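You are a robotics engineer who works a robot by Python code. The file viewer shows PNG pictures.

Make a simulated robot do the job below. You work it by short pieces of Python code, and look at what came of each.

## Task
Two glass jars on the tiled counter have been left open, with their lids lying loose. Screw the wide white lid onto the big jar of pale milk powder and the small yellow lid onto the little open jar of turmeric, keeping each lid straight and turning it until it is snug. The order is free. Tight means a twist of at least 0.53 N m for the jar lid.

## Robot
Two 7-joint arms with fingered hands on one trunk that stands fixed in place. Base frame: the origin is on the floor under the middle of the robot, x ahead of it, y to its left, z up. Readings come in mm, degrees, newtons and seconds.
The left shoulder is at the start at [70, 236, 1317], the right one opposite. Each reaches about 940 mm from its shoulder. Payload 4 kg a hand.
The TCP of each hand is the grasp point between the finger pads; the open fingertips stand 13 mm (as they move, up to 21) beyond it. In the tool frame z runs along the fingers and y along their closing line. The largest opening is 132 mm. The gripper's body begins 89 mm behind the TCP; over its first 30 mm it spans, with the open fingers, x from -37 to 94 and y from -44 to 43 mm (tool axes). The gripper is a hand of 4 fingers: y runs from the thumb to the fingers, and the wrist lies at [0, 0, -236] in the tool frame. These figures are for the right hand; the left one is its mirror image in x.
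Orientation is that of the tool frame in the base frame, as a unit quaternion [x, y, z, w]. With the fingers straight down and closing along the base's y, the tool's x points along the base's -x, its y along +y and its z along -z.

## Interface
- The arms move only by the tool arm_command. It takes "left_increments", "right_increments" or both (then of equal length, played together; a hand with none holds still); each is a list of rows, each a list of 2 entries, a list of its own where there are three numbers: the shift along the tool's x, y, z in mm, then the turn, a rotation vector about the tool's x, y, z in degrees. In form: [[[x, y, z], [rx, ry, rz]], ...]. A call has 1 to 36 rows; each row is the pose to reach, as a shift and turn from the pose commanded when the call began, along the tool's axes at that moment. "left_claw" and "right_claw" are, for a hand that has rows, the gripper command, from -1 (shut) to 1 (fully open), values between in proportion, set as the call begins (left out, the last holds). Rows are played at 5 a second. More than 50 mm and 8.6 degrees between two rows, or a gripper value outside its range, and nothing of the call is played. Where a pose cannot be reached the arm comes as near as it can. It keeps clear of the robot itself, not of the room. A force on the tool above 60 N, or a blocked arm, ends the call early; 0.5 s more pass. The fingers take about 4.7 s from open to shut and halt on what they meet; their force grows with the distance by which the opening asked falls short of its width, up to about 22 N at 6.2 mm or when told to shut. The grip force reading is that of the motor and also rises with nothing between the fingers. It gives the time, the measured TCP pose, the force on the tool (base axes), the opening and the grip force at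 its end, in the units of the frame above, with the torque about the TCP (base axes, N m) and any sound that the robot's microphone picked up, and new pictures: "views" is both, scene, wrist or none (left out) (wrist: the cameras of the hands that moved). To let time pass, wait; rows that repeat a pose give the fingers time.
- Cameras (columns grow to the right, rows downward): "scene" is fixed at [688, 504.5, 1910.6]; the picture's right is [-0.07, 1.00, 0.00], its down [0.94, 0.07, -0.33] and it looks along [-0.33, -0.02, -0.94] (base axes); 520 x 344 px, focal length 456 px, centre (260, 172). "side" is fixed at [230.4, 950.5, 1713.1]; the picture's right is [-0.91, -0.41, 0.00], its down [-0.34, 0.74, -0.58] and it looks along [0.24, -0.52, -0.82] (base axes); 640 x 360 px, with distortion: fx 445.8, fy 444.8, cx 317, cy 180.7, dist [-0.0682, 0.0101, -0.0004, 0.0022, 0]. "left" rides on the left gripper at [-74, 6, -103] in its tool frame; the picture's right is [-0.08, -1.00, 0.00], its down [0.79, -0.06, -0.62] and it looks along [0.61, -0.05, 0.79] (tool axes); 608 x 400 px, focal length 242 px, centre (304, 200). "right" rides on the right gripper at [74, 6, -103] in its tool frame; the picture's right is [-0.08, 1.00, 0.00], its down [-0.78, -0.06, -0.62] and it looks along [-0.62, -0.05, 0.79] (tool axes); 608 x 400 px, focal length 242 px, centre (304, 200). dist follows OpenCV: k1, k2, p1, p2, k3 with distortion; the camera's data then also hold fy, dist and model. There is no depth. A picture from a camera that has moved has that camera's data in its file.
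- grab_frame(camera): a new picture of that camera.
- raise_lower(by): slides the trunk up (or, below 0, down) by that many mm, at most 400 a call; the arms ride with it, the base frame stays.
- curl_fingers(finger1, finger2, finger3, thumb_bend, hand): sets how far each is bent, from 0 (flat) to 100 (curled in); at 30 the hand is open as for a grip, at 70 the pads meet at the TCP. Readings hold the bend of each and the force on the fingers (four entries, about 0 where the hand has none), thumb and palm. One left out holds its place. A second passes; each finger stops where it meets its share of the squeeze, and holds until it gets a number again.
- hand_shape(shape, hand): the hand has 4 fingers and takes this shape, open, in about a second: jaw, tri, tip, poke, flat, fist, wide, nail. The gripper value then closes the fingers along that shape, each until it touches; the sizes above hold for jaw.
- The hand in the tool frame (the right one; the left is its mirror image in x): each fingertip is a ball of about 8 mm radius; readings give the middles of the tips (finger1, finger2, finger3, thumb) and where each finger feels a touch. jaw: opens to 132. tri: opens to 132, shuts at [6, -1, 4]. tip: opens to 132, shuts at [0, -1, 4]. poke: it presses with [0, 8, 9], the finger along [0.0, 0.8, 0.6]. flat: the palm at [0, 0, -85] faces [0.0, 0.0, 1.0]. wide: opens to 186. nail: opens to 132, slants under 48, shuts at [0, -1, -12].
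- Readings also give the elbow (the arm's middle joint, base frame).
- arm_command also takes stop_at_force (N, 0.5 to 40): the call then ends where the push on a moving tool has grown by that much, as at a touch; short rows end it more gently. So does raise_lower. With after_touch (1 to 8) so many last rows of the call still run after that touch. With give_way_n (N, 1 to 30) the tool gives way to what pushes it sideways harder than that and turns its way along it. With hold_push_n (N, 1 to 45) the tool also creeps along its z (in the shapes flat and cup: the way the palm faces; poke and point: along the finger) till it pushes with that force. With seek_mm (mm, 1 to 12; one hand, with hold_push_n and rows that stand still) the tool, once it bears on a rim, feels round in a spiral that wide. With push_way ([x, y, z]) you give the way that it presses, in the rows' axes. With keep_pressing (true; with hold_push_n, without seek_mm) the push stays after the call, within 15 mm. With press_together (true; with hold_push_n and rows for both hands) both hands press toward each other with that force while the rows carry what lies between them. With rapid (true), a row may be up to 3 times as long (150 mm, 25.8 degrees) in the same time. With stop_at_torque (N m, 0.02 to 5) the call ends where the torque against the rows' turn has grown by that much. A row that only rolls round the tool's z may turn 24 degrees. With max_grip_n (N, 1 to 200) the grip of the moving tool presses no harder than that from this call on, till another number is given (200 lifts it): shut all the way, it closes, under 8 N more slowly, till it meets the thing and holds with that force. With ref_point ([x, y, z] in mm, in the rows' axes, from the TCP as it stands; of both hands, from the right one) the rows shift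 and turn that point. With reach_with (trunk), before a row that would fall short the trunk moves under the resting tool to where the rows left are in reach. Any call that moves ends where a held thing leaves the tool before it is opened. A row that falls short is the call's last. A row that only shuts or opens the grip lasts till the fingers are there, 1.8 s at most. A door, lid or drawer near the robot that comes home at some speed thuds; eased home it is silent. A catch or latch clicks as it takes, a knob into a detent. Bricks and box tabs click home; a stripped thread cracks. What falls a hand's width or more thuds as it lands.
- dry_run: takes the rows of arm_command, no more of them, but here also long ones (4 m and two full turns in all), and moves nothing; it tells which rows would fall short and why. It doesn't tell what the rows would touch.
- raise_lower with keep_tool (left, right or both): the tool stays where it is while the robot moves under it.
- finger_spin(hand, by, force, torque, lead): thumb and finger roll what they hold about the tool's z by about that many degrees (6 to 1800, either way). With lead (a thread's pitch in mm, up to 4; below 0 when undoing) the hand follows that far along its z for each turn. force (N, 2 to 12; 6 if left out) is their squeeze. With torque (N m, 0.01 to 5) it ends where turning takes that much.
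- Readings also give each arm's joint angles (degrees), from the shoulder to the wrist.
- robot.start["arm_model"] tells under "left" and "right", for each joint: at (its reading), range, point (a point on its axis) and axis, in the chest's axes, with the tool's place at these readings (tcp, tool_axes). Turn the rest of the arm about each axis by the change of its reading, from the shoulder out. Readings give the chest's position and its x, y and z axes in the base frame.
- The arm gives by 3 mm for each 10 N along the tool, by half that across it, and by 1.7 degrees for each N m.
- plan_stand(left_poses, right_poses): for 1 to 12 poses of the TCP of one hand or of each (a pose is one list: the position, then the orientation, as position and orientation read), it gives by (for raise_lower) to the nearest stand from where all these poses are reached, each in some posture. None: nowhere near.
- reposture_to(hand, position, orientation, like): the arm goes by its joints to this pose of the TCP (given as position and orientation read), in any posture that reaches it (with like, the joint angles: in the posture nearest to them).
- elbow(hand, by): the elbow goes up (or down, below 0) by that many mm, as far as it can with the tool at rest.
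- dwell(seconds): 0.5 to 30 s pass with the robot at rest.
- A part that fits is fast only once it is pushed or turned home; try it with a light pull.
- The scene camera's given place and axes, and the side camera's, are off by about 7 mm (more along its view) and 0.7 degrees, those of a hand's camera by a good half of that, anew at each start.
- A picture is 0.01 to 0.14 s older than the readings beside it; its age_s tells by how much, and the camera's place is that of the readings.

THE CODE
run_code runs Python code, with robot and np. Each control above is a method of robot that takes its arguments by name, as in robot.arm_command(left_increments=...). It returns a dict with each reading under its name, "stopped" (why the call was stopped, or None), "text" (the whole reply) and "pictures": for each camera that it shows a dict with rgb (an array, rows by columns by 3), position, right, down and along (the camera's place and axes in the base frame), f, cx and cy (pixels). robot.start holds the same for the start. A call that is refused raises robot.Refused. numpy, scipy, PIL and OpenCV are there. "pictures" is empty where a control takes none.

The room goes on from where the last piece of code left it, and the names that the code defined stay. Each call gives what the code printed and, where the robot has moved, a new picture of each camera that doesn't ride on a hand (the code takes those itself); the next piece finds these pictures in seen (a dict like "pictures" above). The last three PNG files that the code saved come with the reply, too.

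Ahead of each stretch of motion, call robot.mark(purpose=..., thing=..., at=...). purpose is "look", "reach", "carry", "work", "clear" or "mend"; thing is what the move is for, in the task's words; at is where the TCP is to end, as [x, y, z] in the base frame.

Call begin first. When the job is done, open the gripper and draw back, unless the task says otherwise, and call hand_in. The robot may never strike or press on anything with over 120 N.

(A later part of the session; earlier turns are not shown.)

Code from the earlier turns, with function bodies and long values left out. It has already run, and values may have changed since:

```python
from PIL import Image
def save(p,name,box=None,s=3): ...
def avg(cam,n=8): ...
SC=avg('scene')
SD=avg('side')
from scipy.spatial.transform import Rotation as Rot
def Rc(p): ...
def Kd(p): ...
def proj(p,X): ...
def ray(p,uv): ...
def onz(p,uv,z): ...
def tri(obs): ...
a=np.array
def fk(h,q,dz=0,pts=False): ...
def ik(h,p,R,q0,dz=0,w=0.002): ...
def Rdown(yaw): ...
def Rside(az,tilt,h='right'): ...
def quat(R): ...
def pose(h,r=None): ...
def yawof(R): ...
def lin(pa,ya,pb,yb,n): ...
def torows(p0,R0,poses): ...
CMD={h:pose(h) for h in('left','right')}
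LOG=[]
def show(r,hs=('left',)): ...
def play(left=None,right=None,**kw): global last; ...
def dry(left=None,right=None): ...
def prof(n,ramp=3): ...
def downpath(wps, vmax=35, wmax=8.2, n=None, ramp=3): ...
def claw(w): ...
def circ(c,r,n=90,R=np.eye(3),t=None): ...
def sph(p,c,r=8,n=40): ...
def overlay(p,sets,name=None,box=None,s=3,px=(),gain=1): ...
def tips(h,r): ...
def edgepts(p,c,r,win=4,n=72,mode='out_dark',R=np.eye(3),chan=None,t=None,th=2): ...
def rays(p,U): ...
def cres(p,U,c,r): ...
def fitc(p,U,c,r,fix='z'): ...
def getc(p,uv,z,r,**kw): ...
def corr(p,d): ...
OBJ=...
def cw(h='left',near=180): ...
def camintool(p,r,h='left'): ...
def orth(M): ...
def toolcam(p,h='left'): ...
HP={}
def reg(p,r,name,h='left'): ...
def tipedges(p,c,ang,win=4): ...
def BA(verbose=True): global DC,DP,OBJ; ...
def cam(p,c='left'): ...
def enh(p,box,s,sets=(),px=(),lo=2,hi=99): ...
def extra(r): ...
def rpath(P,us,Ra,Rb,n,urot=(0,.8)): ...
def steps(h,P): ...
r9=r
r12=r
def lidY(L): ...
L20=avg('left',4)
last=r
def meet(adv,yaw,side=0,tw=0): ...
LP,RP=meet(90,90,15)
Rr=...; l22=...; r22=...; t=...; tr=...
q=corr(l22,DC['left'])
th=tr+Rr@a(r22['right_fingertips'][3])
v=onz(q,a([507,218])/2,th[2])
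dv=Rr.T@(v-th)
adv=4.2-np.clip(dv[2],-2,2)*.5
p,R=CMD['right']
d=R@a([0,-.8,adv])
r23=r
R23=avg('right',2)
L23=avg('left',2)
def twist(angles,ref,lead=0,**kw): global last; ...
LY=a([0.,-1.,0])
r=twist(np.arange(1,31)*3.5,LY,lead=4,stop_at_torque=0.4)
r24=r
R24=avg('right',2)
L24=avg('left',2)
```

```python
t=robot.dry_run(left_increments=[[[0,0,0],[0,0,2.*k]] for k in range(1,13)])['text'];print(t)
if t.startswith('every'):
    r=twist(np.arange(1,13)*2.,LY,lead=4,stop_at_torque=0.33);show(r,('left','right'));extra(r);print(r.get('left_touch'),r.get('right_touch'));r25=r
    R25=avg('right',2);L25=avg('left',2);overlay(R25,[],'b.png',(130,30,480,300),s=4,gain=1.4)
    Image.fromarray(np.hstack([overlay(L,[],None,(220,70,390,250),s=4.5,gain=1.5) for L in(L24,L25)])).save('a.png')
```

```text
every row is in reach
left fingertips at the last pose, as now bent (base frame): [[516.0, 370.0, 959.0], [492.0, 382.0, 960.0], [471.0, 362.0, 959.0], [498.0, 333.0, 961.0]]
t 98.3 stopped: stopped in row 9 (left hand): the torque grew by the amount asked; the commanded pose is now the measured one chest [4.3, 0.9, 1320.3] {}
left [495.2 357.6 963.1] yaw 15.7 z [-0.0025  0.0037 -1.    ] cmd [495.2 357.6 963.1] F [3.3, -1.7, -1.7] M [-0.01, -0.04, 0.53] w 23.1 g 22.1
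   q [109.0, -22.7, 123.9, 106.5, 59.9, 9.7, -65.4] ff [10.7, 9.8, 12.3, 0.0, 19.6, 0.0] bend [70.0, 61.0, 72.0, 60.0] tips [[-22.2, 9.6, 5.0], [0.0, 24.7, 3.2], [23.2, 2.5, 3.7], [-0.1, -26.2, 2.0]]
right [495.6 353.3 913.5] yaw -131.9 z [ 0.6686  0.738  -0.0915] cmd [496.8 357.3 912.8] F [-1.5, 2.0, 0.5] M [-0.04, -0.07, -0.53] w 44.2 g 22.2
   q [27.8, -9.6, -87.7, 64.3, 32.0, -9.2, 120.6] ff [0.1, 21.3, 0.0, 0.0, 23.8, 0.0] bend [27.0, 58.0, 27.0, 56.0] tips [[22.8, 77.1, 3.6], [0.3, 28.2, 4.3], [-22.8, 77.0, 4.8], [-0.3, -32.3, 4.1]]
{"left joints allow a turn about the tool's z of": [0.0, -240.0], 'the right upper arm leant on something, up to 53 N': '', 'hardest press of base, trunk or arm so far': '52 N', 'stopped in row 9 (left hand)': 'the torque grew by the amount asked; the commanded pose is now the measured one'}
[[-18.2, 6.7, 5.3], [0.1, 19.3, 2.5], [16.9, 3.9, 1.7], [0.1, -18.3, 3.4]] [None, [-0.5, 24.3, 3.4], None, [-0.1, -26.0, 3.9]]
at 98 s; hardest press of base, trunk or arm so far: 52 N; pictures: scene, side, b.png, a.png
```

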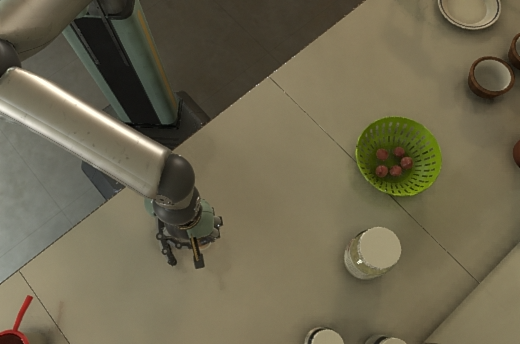

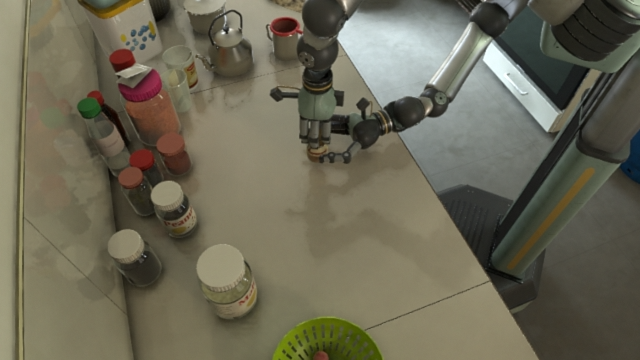

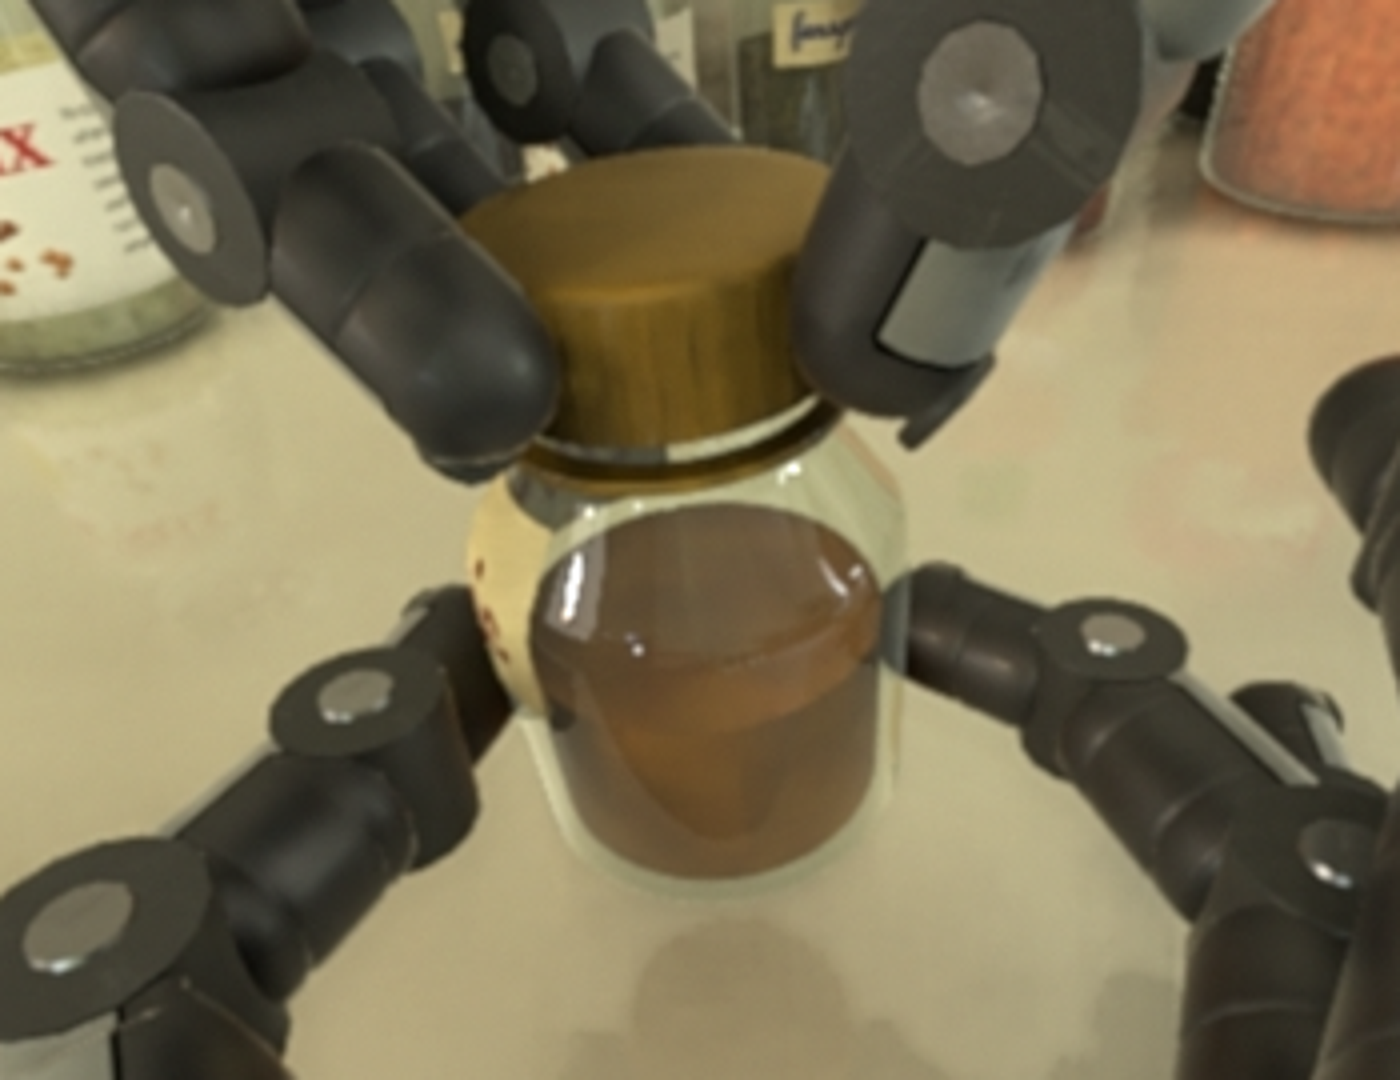

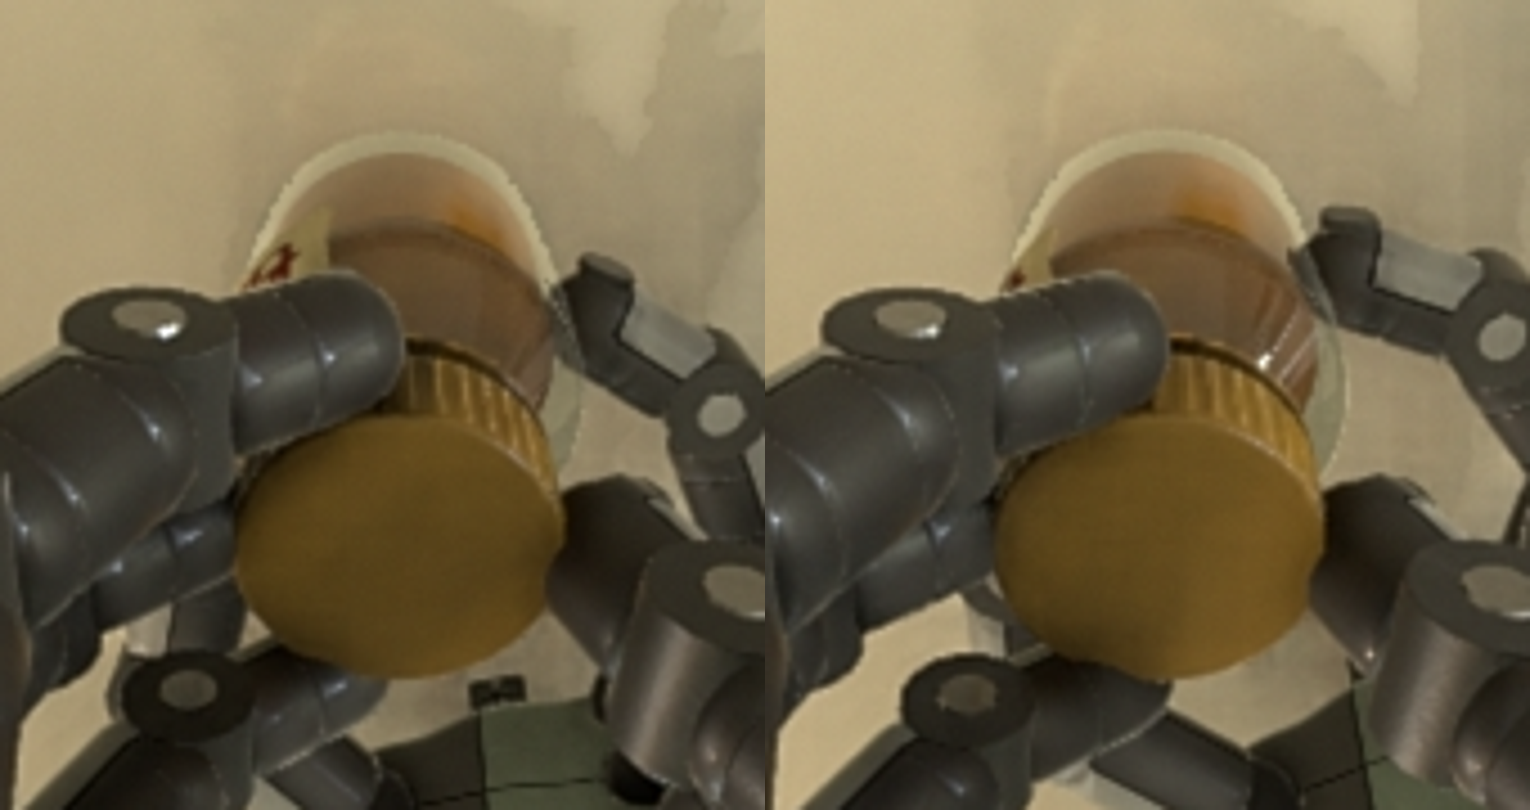

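```python
print(r25['text'])
for r_ in(r9,r12,r22,r23,r24,r25): print(r_['right_elbow'],r_['right_joint angles'],r_['left_elbow'])
SD25=avg('side',2);overlay(SD25,[a(fk('right',r25['right_joint angles'],pts=True))],'a.png',(280,0,640,240),s=4,gain=1.4);
```

```text
t: 98.3
left_position: [495.2, 357.6, 963.1]
left_orientation: [-0.137, 0.991, 0.002, -0.001]
left_wrist_force: [3.3, -1.7, -1.7]
left_moment: [-0.01, -0.04, 0.53]
left_grip_width: 23.1
left_grasp_force: 22.1
left_shape: jaw
left_bend: [70.0, 61.0, 72.0, 60.0]
left_finger forces: [10.7, 9.8, 12.3, 0.0, 19.6, 0.0]
left_fingertips: [[-22.2, 9.6, 5.0], [0.0, 24.7, 3.2], [23.2, 2.5, 3.7], [-0.1, -26.2, 2.0]]
left_touch: [[-18.2, 6.7, 5.3], [0.1, 19.3, 2.5], [16.9, 3.9, 1.7], [0.1, -18.3, 3.4]]
left_joint angles: [109.0, -22.7, 123.9, 106.5, 59.9, 9.7, -65.4]
left_elbow: [387.1, 126.2, 1413.5]
right_position: [495.6, 353.3, 913.5]
right_orientation: [0.675, 0.301, 0.617, -0.272]
right_wrist_force: [-1.5, 2.0, 0.5]
right_moment: [-0.04, -0.07, -0.53]
right_grip_width: 44.2
right_grasp_force: 22.2
right_shape: tip
right_bend: [27.0, 58.0, 27.0, 56.0]
right_finger forces: [0.1, 21.3, 0.0, 0.0, 23.8, 0.0]
right_fingertips: [[22.8, 77.1, 3.6], [0.3, 28.2, 4.3], [-22.8, 77.0, 4.8], [-0.3, -32.3, 4.1]]
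right_touch: [-, [-0.5, 24.3, 3.4], -, [-0.1, -26.0, 3.9]]
right_joint angles: [27.8, -9.6, -87.7, 64.3, 32.0, -9.2, 120.6]
right_elbow: [227.4, -143.1, 1023.2]
left joints allow a turn about the tool's z of: [0.0, -240.0]
the right upper arm leant on something, up to 53 N
trunk travel left (down, up): [-800.0, 140.0]
chest position: [4.3, 0.9, 1320.3]
chest axes: [[1.0, 0.0, -0.0033], [0.0, 1.0, -0.0013], [0.0033, 0.0013, 1.0]]
hardest press of base, trunk or arm so far: 52 N
stopped in row 9 (left hand): the torque grew by the amount asked; the commanded pose is now the measured one
[239.2, -165.3, 1023.5] [29.6, -6.1, -90.1, 71.8, 22.4, -9.3, 121.9] [353.8, 170.5, 1511.8]
[234.8, -162.2, 1019.4] [28.6, -7.0, -90.0, 71.4, 24.4, -10.6, 120.7] [358.9, 171.3, 1500.1]
[230.8, -155.7, 1020.1] [27.8, -7.8, -86.0, 66.4, 28.3, -7.5, 120.5] [387.5, 145.2, 1437.4]
[233.0, -154.0, 1026.4] [29.0, -8.5, -87.8, 64.9, 29.3, -7.7, 122.4] [384.8, 143.8, 1439.6]
[232.6, -151.2, 1026.1] [28.4, -9.0, -87.8, 64.7, 30.5, -8.5, 121.5] [390.1, 127.0, 1408.0]
[227.4, -143.1, 1023.2] [27.8, -9.6, -87.7, 64.3, 32.0, -9.2, 120.6] [387.1, 126.2, 1413.5]
at 98 s; hardest press of base, trunk or arm so far: 52 N; pictures: a.png
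```

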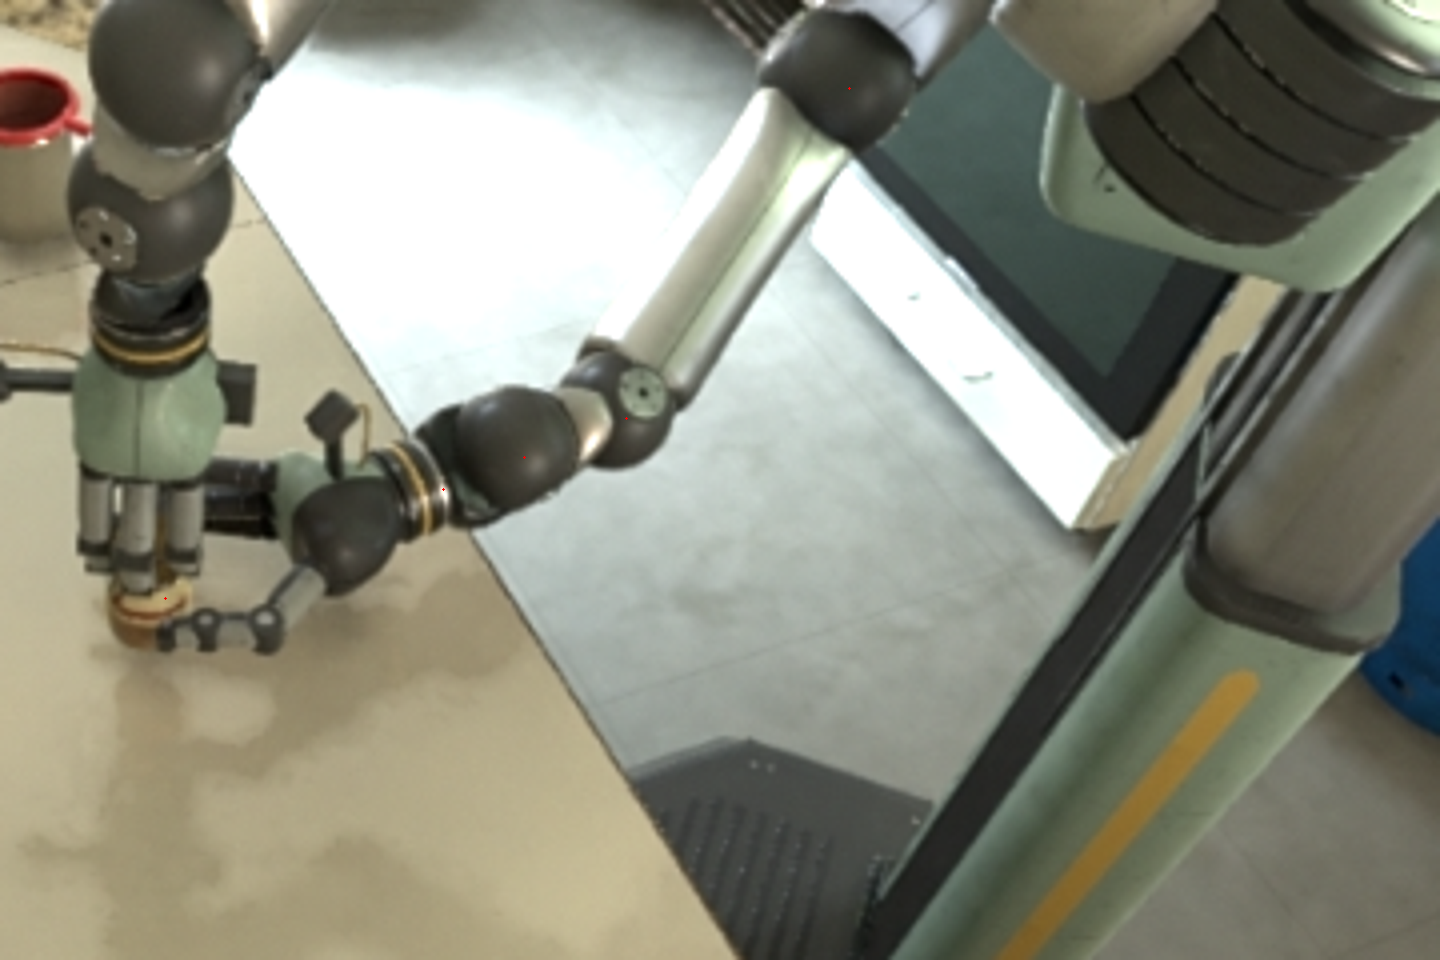

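```python
l25=reg(L25,r25,'l25');CMD['left']=l25['tcp'];c=cw(near=0);S=OBJ['S']
p,R=CMD['left']
tg=a([*S[:2],938])-Rdown(-50)@LY
c2=[*c[:3],c[3]+2.5]
LP=[(p,Rot.from_euler('z',2.5,degrees=True).as_matrix()@R)]*4+downpath([c2,[c[0]+50,c[1]+58,964,c[3]-20],[*tg,-50]],vmax=22)
pr,Rr=CMD['right'];BACK=a([410,190,940.])
RP=[(pr,Rr)]*4+rpath([pr,pr-40*Rr[:,2],BACK],[0,.22,1],Rr,Rr,len(LP)-4)
t=dry(left=LP,right=RP);print(len(LP),steps('left',LP),steps('right',RP),t)
if t.startswith('every'):
    robot.mark(purpose='carry',thing='closed little jar of turmeric back to its place; right hand lets go and draws back',at=[644,505,928])
    r=play(left=LP,right=RP,right_claw=1);show(r,('left','right'));extra(r);r26=r
    L26=avg('left',2);R26=avg('right',4);SD26=avg('side',2)
    Image.fromarray(np.hstack([overlay(L,[],None,(220,70,390,250),s=4.5,gain=1.5) for L in(L20,L26)])).save('a.png')
    overlay(R26,[],'b.png',(200,0,420,130),s=6,gain=1.4);
```

```text
15 (np.float64(24.016068581450384), np.float64(8.234110906365313)) (np.float64(22.483714413790818), np.float64(0.0)) every row is in reach
left fingertips at the last pose, as now bent (base frame): [[666.0, 494.0, 933.0], [663.0, 521.0, 934.0], [632.0, 526.0, 934.0], [624.0, 489.0, 935.0]]
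right fingertips at the last pose, as now bent (base frame): [[461.0, 145.0, 963.0], [423.0, 175.0, 940.0], [458.0, 142.0, 917.0], [377.0, 215.0, 940.0]]
t 102.4 stopped: None chest [4.5, 0.9, 1320.5] {}
left [641.4 504.8 939.2] yaw -50.2 z [ 0.0035  0.0028 -1.    ] cmd [644.6 505.4 938. ] F [-0.2, 0.1, -1.4] M [0.0, -0.01, -0.03] w 23.0 g 21.8
   q [91.9, 13.7, 121.1, 37.3, 70.8, 25.6, -105.2] ff [15.1, 10.0, 11.3, 0.0, 18.5, 0.0] bend [71.0, 61.0, 71.0, 60.0] tips [[-22.6, 6.6, 3.7], [0.0, 24.7, 3.2], [22.7, 5.4, 5.3], [-0.6, -25.1, 2.6]]
right [398.9 190.1 940.6] yaw -131.1 z [ 0.6542  0.7506 -0.0929] cmd [410. 190. 940.] F [0.7, -1.2, 0.2] M [0.0, 0.01, 0.0] w 132.1 g 0.2
   q [22.2, 20.3, -94.5, 105.8, 41.1, -14.8, 109.3] ff [0.0, 0.0, 0.0, 0.0, 0.1, 0.0] bend [0.0, 30.0, 2.0, 29.0] tips [[22.8, 103.4, -12.9], [0.3, 74.3, 4.6], [-23.0, 101.5, -10.3], [0.3, -76.2, 3.9]]
{"left joints allow a turn about the tool's z of": [90.0, -300.0], "right joints allow a turn about the tool's z of": [100.0, -300.0], 'the right upper arm leant on something, up to 47 N': '', 'hardest press of base, trunk or arm so far': '52 N'}
at 102 s; hardest press of base, trunk or arm so far: 52 N; pictures: scene, side, a.png, b.png
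```

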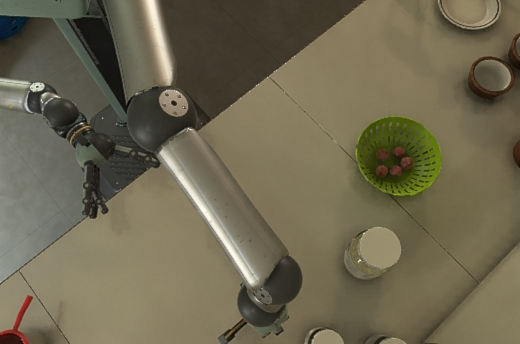

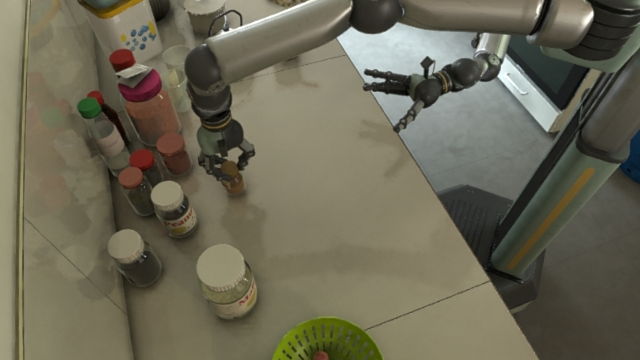

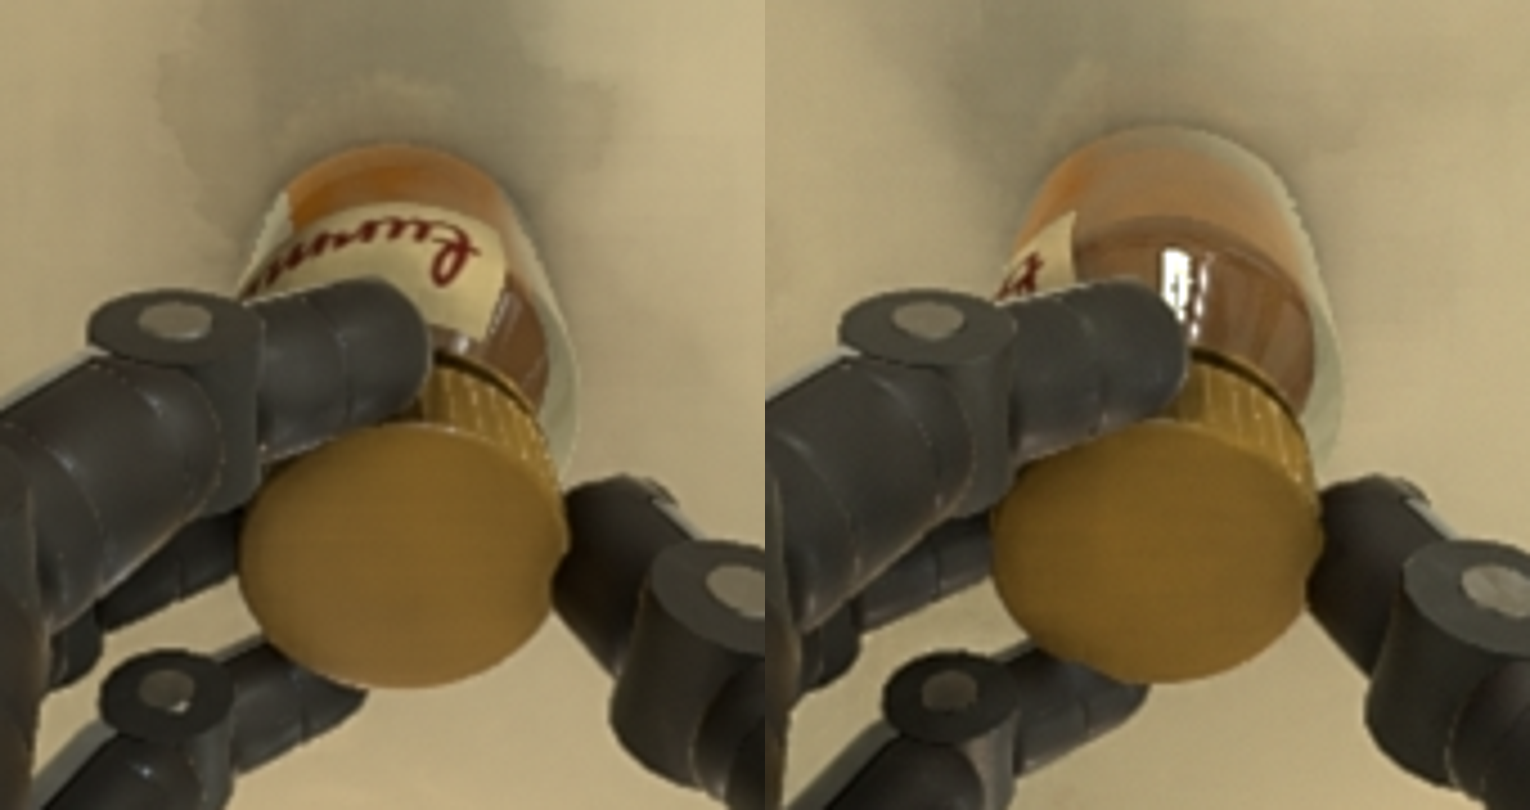

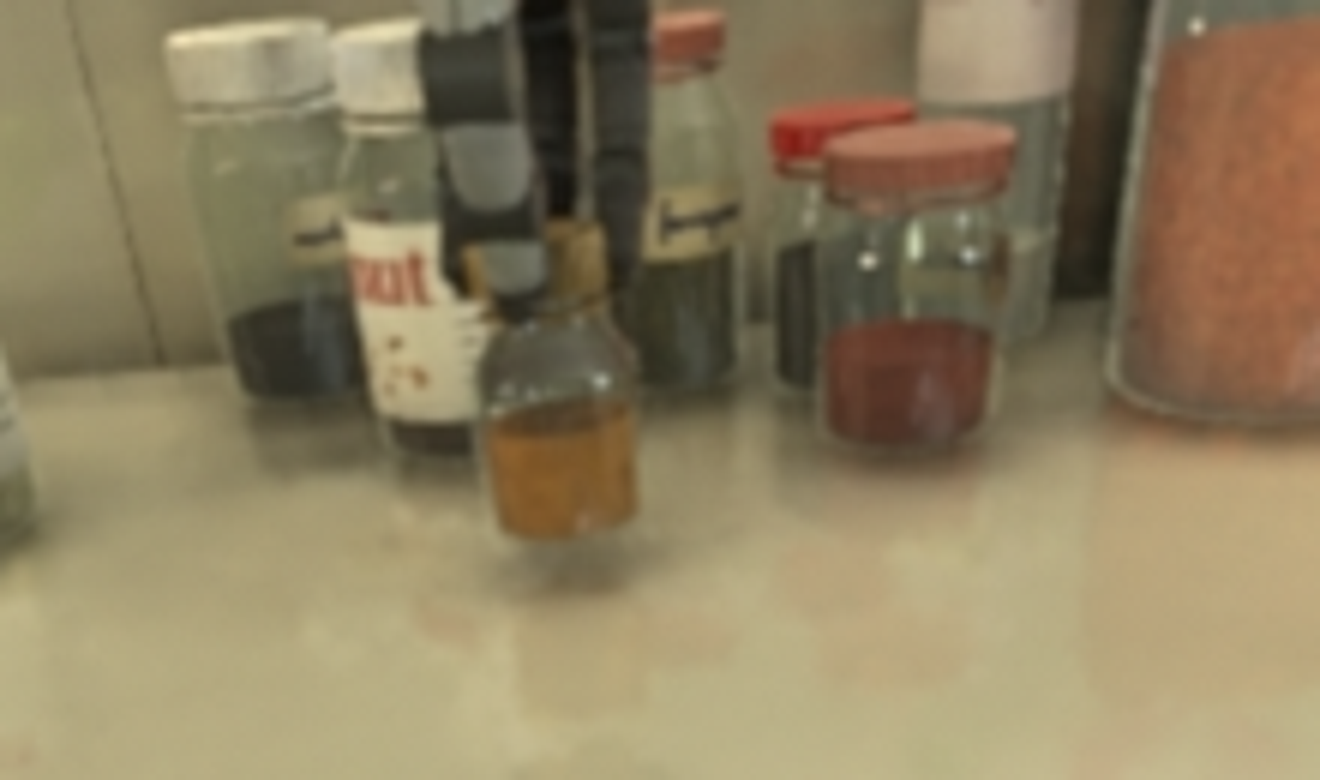

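```python
p,R=CMD['left'];d=a([1.5,0,0])
robot.mark(purpose='carry',thing='closed little jar of turmeric back to its place',at=[644,505,928])
path=[(p+d*min(1,z/6)-[0,0,z],R) for z in(3,6,8.5,10,11.2,12.4,13.6,14.8,16)]
r=play(left=path,stop_at_force=2.5);show(r);extra(r)
if r['stopped'] and r['left_position'][2]<931:
    robot.mark(purpose='clear',thing='closed little jar of turmeric',at=[540,470,1040])
    r=play(left=[CMD['left']],left_claw=claw(62));show(r);extra(r)
    L27=avg('left',2);overlay(L27,[],'a.png',(200,60,410,250),s=4,gain=1.5)
    c=cw(near=-50)
    path=downpath([c,[c[0]-2,c[1],c[2]+35,c[3]],[540,470,1040,c[3]]],vmax=22)
    t=dry(left=path);print(t)
    if t.startswith('every') and max(r['left_finger forces'])<1:
        r=play(left=path);show(r,('left','right'));extra(r)
        R28=avg('right',6);SD28=avg('side',6);SC28=avg('scene',6)
        overlay(R28,[],'b.png',(130,0,420,130),s=5,gain=1.4)
        Image.fromarray(np.hstack([overlay(P_,[],None,(70,90,300,340),s=3.5,gain=1.3) for P_ in(SD,SD28)])).save('c.png')
```

```text
t 104.5 stopped: stopped in row 8 (left hand): the force on the tool changed by as much as was asked; the commanded pose now lies on the row's line, as far along as the tool got chest [4.3, 1.1, 1320.5] {}
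left [645.9 505.8 927.9] yaw -50.2 z [ 0.0017  0.0036 -1.    ] cmd [645.9 505.8 927.9] F [0.0, 0.3, -0.9] M [0.03, -0.01, -0.02] w 22.9 g 22.2
   q [90.3, 15.7, 123.3, 33.2, 70.0, 27.4, -104.0] ff [14.6, 10.2, 11.4, 0.1, 18.3, 0.0] bend [71.0, 61.0, 71.0, 60.0] tips [[-23.1, 7.5, 5.6], [0.0, 24.7, 3.2], [22.7, 5.4, 5.3], [-0.6, -25.1, 2.6]]
{"left joints allow a turn about the tool's z of": [80.0, -300.0], 'hardest press of base, trunk or arm so far': '52 N', 'stopped in row 8 (left hand)': "the force on the tool changed by as much as was asked; the commanded pose now lies on the row's line, as far along as the tool got"}
t 107.3 stopped: None chest [4.3, 0.9, 1320.5] {}
left [645.9 505.6 928.1] yaw -50.2 z [ 0.0017  0.0036 -1.    ] cmd [645.9 505.8 927.9] F [0.6, 1.0, 0.0] M [-0.02, -0.01, 0.01] w 65.4 g 0.1
   q [90.3, 15.7, 123.3, 33.2, 70.0, 27.4, -104.0] ff [0.0, 0.2, 0.1, 0.1, 0.1, 0.1] bend [51.0, 47.0, 51.0, 51.0] tips [[-22.5, 39.1, 4.6], [-0.1, 45.9, 5.2], [22.6, 38.9, 5.4], [0.0, -41.7, 3.9]]
{'left_mean force': [0.13, 0.04, -0.21], 'right_mean force': [-0.09, -0.05, -0.04], "left joints allow a turn about the tool's z of": [80.0, -300.0], 'hardest press of base, trunk or arm so far': '52 N'}
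every row is in reach
left fingertips at the last pose, as now bent (base frame): [[584.0, 478.0, 1035.0], [576.0, 500.0, 1035.0], [555.0, 513.0, 1035.0], [508.0, 444.0, 1036.0]]
t 110.8 stopped: None chest [4.1, 0.4, 1320.3] {}
left [ 540.5  471.7 1041.7] yaw -50.2 z [-0.0053 -0.0019 -1.    ] cmd [ 540.  470. 1040.] F [-0.2, 0.5, 0.5] M [0.0, 0.01, -0.01] w 62.8 g 0.2
   q [110.5, -6.2, 113.5, 86.9, 69.9, 21.5, -130.6] ff [0.0, 0.0, 0.1, 0.0, 0.0, 0.0] bend [51.0, 51.0, 51.0, 51.0] tips [[-22.5, 39.1, 4.6], [0.0, 38.7, 4.8], [22.6, 38.9, 5.4], [0.0, -41.7, 3.9]]
right [398.9 190.  940.7] yaw -131.2 z [ 0.6546  0.7501 -0.0942] cmd [410. 190. 940.] F [0.8, 0.1, 0.1] M [0.01, -0.01, 0.0] w 132.1 g 0.0
   q [22.2, 20.2, -94.5, 105.8, 41.1, -14.9, 109.3] ff [0.0, 0.0, 0.1, 0.1, 0.1, 0.1] bend [0.0, 30.0, 1.0, 29.0] tips [[22.8, 103.4, -12.9], [0.3, 74.3, 4.6], [-23.0, 101.5, -10.3], [0.3, -76.2, 3.9]]
{"left joints allow a turn about the tool's z of": [40.0, -320.0], 'hardest press of base, trunk or arm so far': '52 N'}
at 111 s; hardest press of base, trunk or arm so far: 52 N; pictures: scene, side, a.png, b.png, c.png
```

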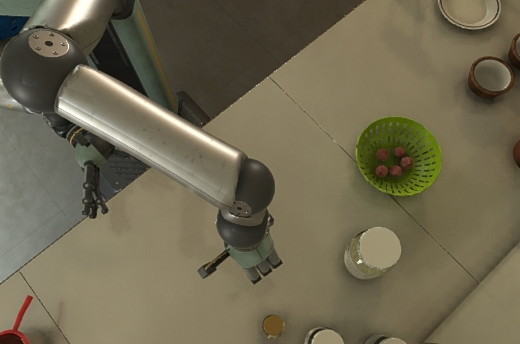

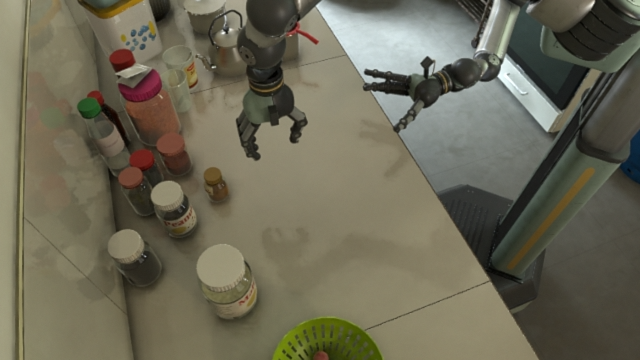

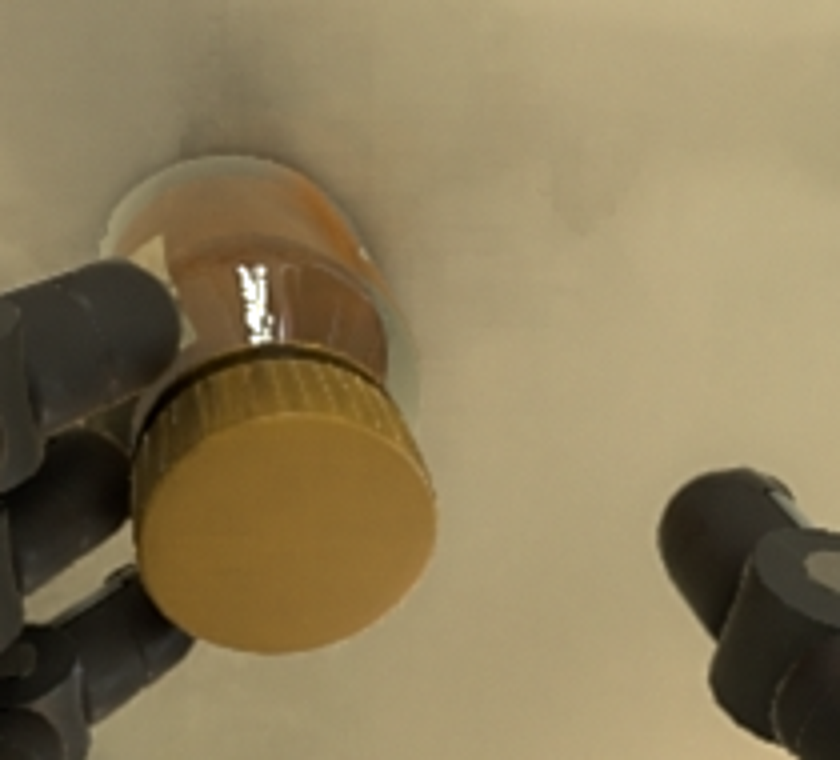

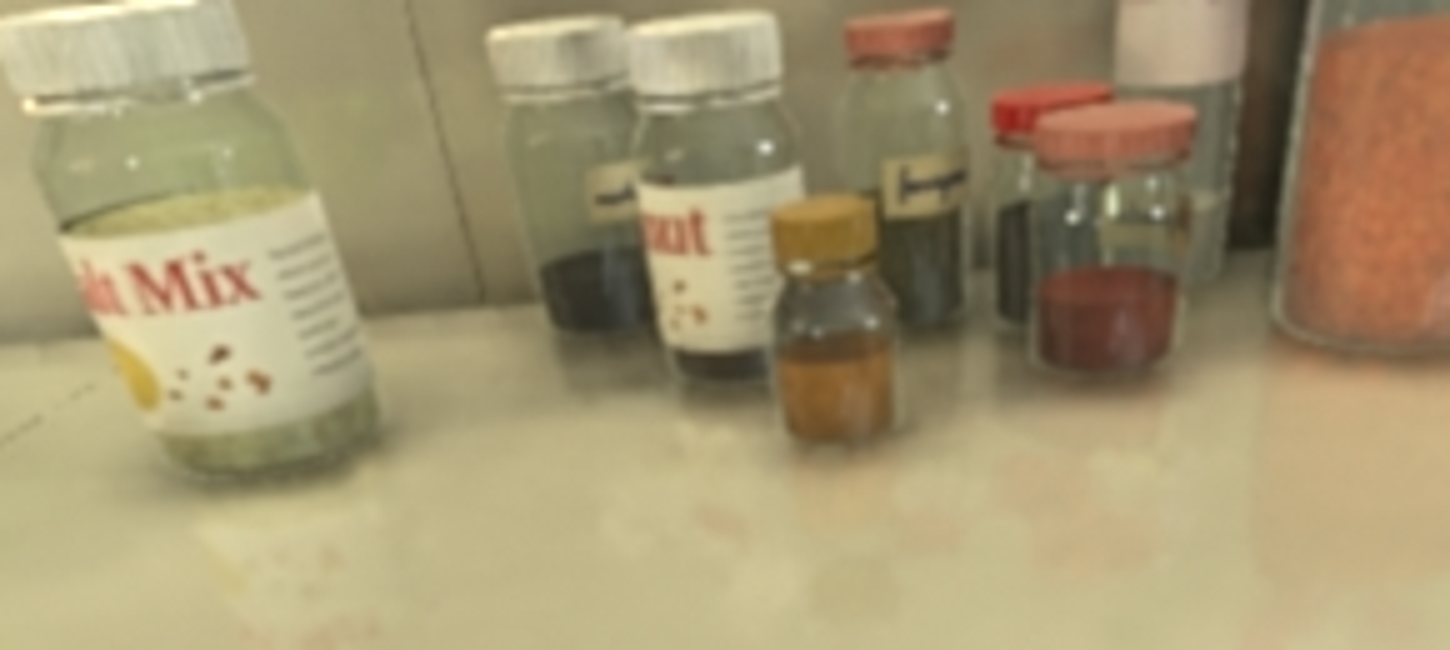

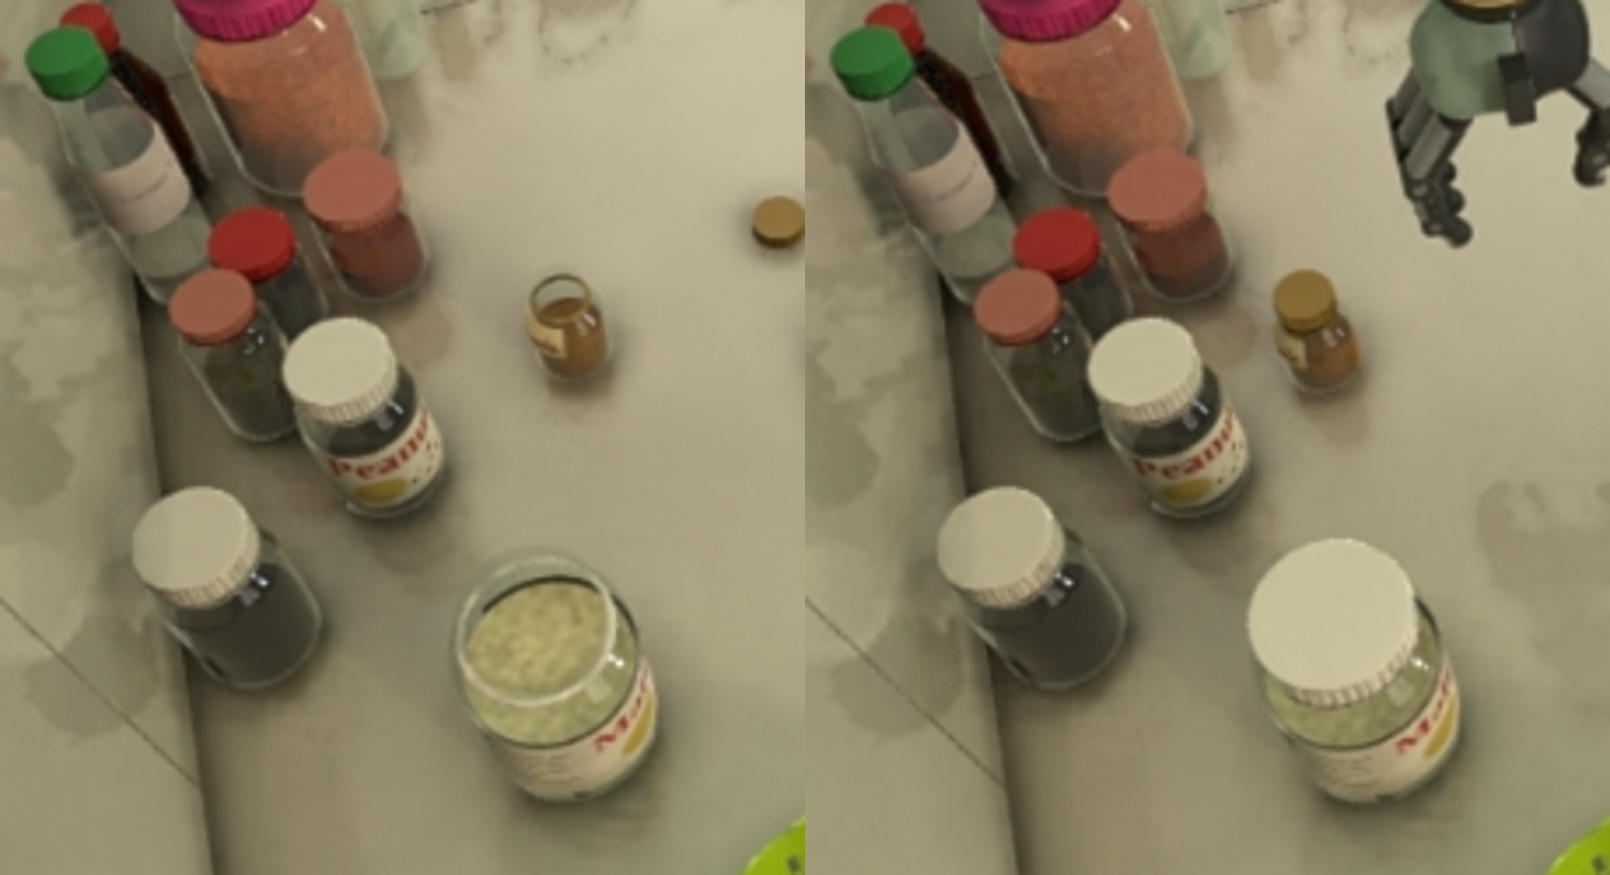

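```python
sc,sd=corr(SC28,DC['scene']),corr(SD28,DC['side'])
Y2,e=tri([(sc,a([273.5,324.5])),(sd,a([70+(1304-805)/3.5,90+293/3.5]))]);print(Y2,e,np.linalg.norm(Y2[:2]-OBJ['S'][:2]))
W2,e=tri([(sc,a([380.5,247.5])),(sd,a([70+(1331-805)/3.5,90+614/3.5]))]);print(W2,e,np.linalg.norm(W2[:2]-OBJ['B'][:2]))
def dif(A,B):
    g=np.median(A['rgb']/np.maximum(B['rgb'],1),axis=(0,1));return np.clip(abs(A['rgb']-B['rgb']*g)*4,0,255).astype(np.uint8)
D=np.zeros((360,1160,3),np.uint8);D[:344,:520]=dif(SC,SC28);D[:,520:]=dif(SD,SD28);save(D,'a.png',s=1.4)
```

```text
[671.6 527.9 932.4] [array([0.1, 0. ]), array([ 0., -0.])] 36.152882300703794
[ 514.2  731.6 1002.8] [array([-0.1, -0.1]), array([-0.2,  0.1])] 2.1902023961680643
at 111 s; hardest press of base, trunk or arm so far: 52 N; pictures: a.png
```

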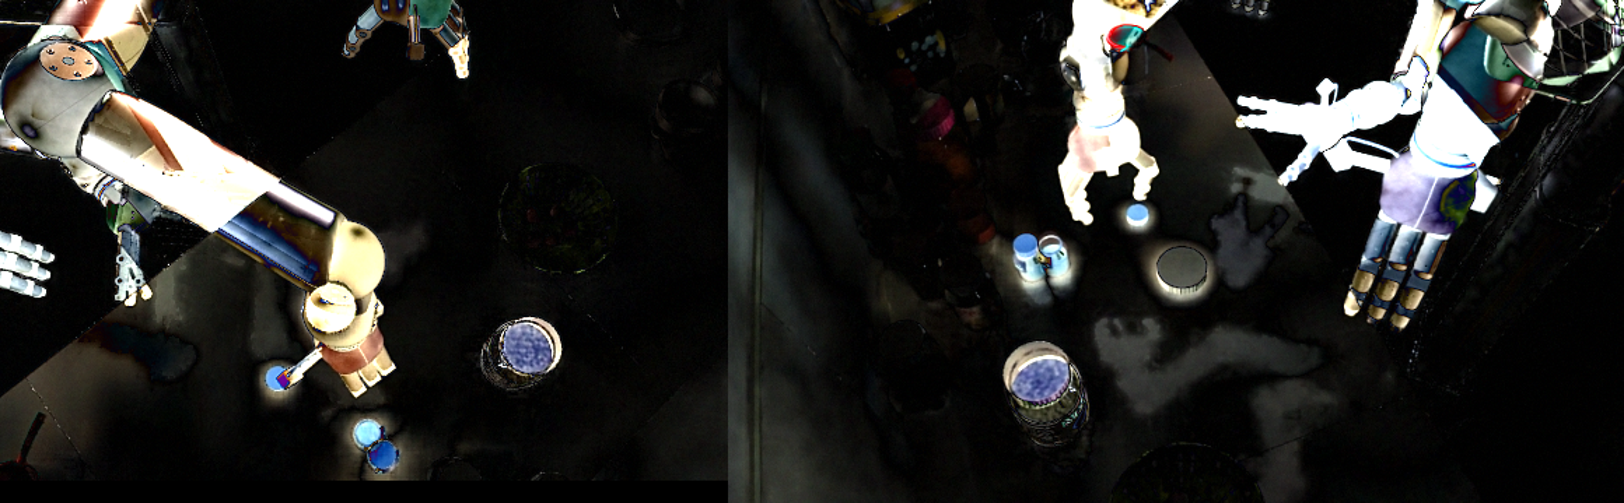

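Request:
hand_in()

```text
Handed in.
```

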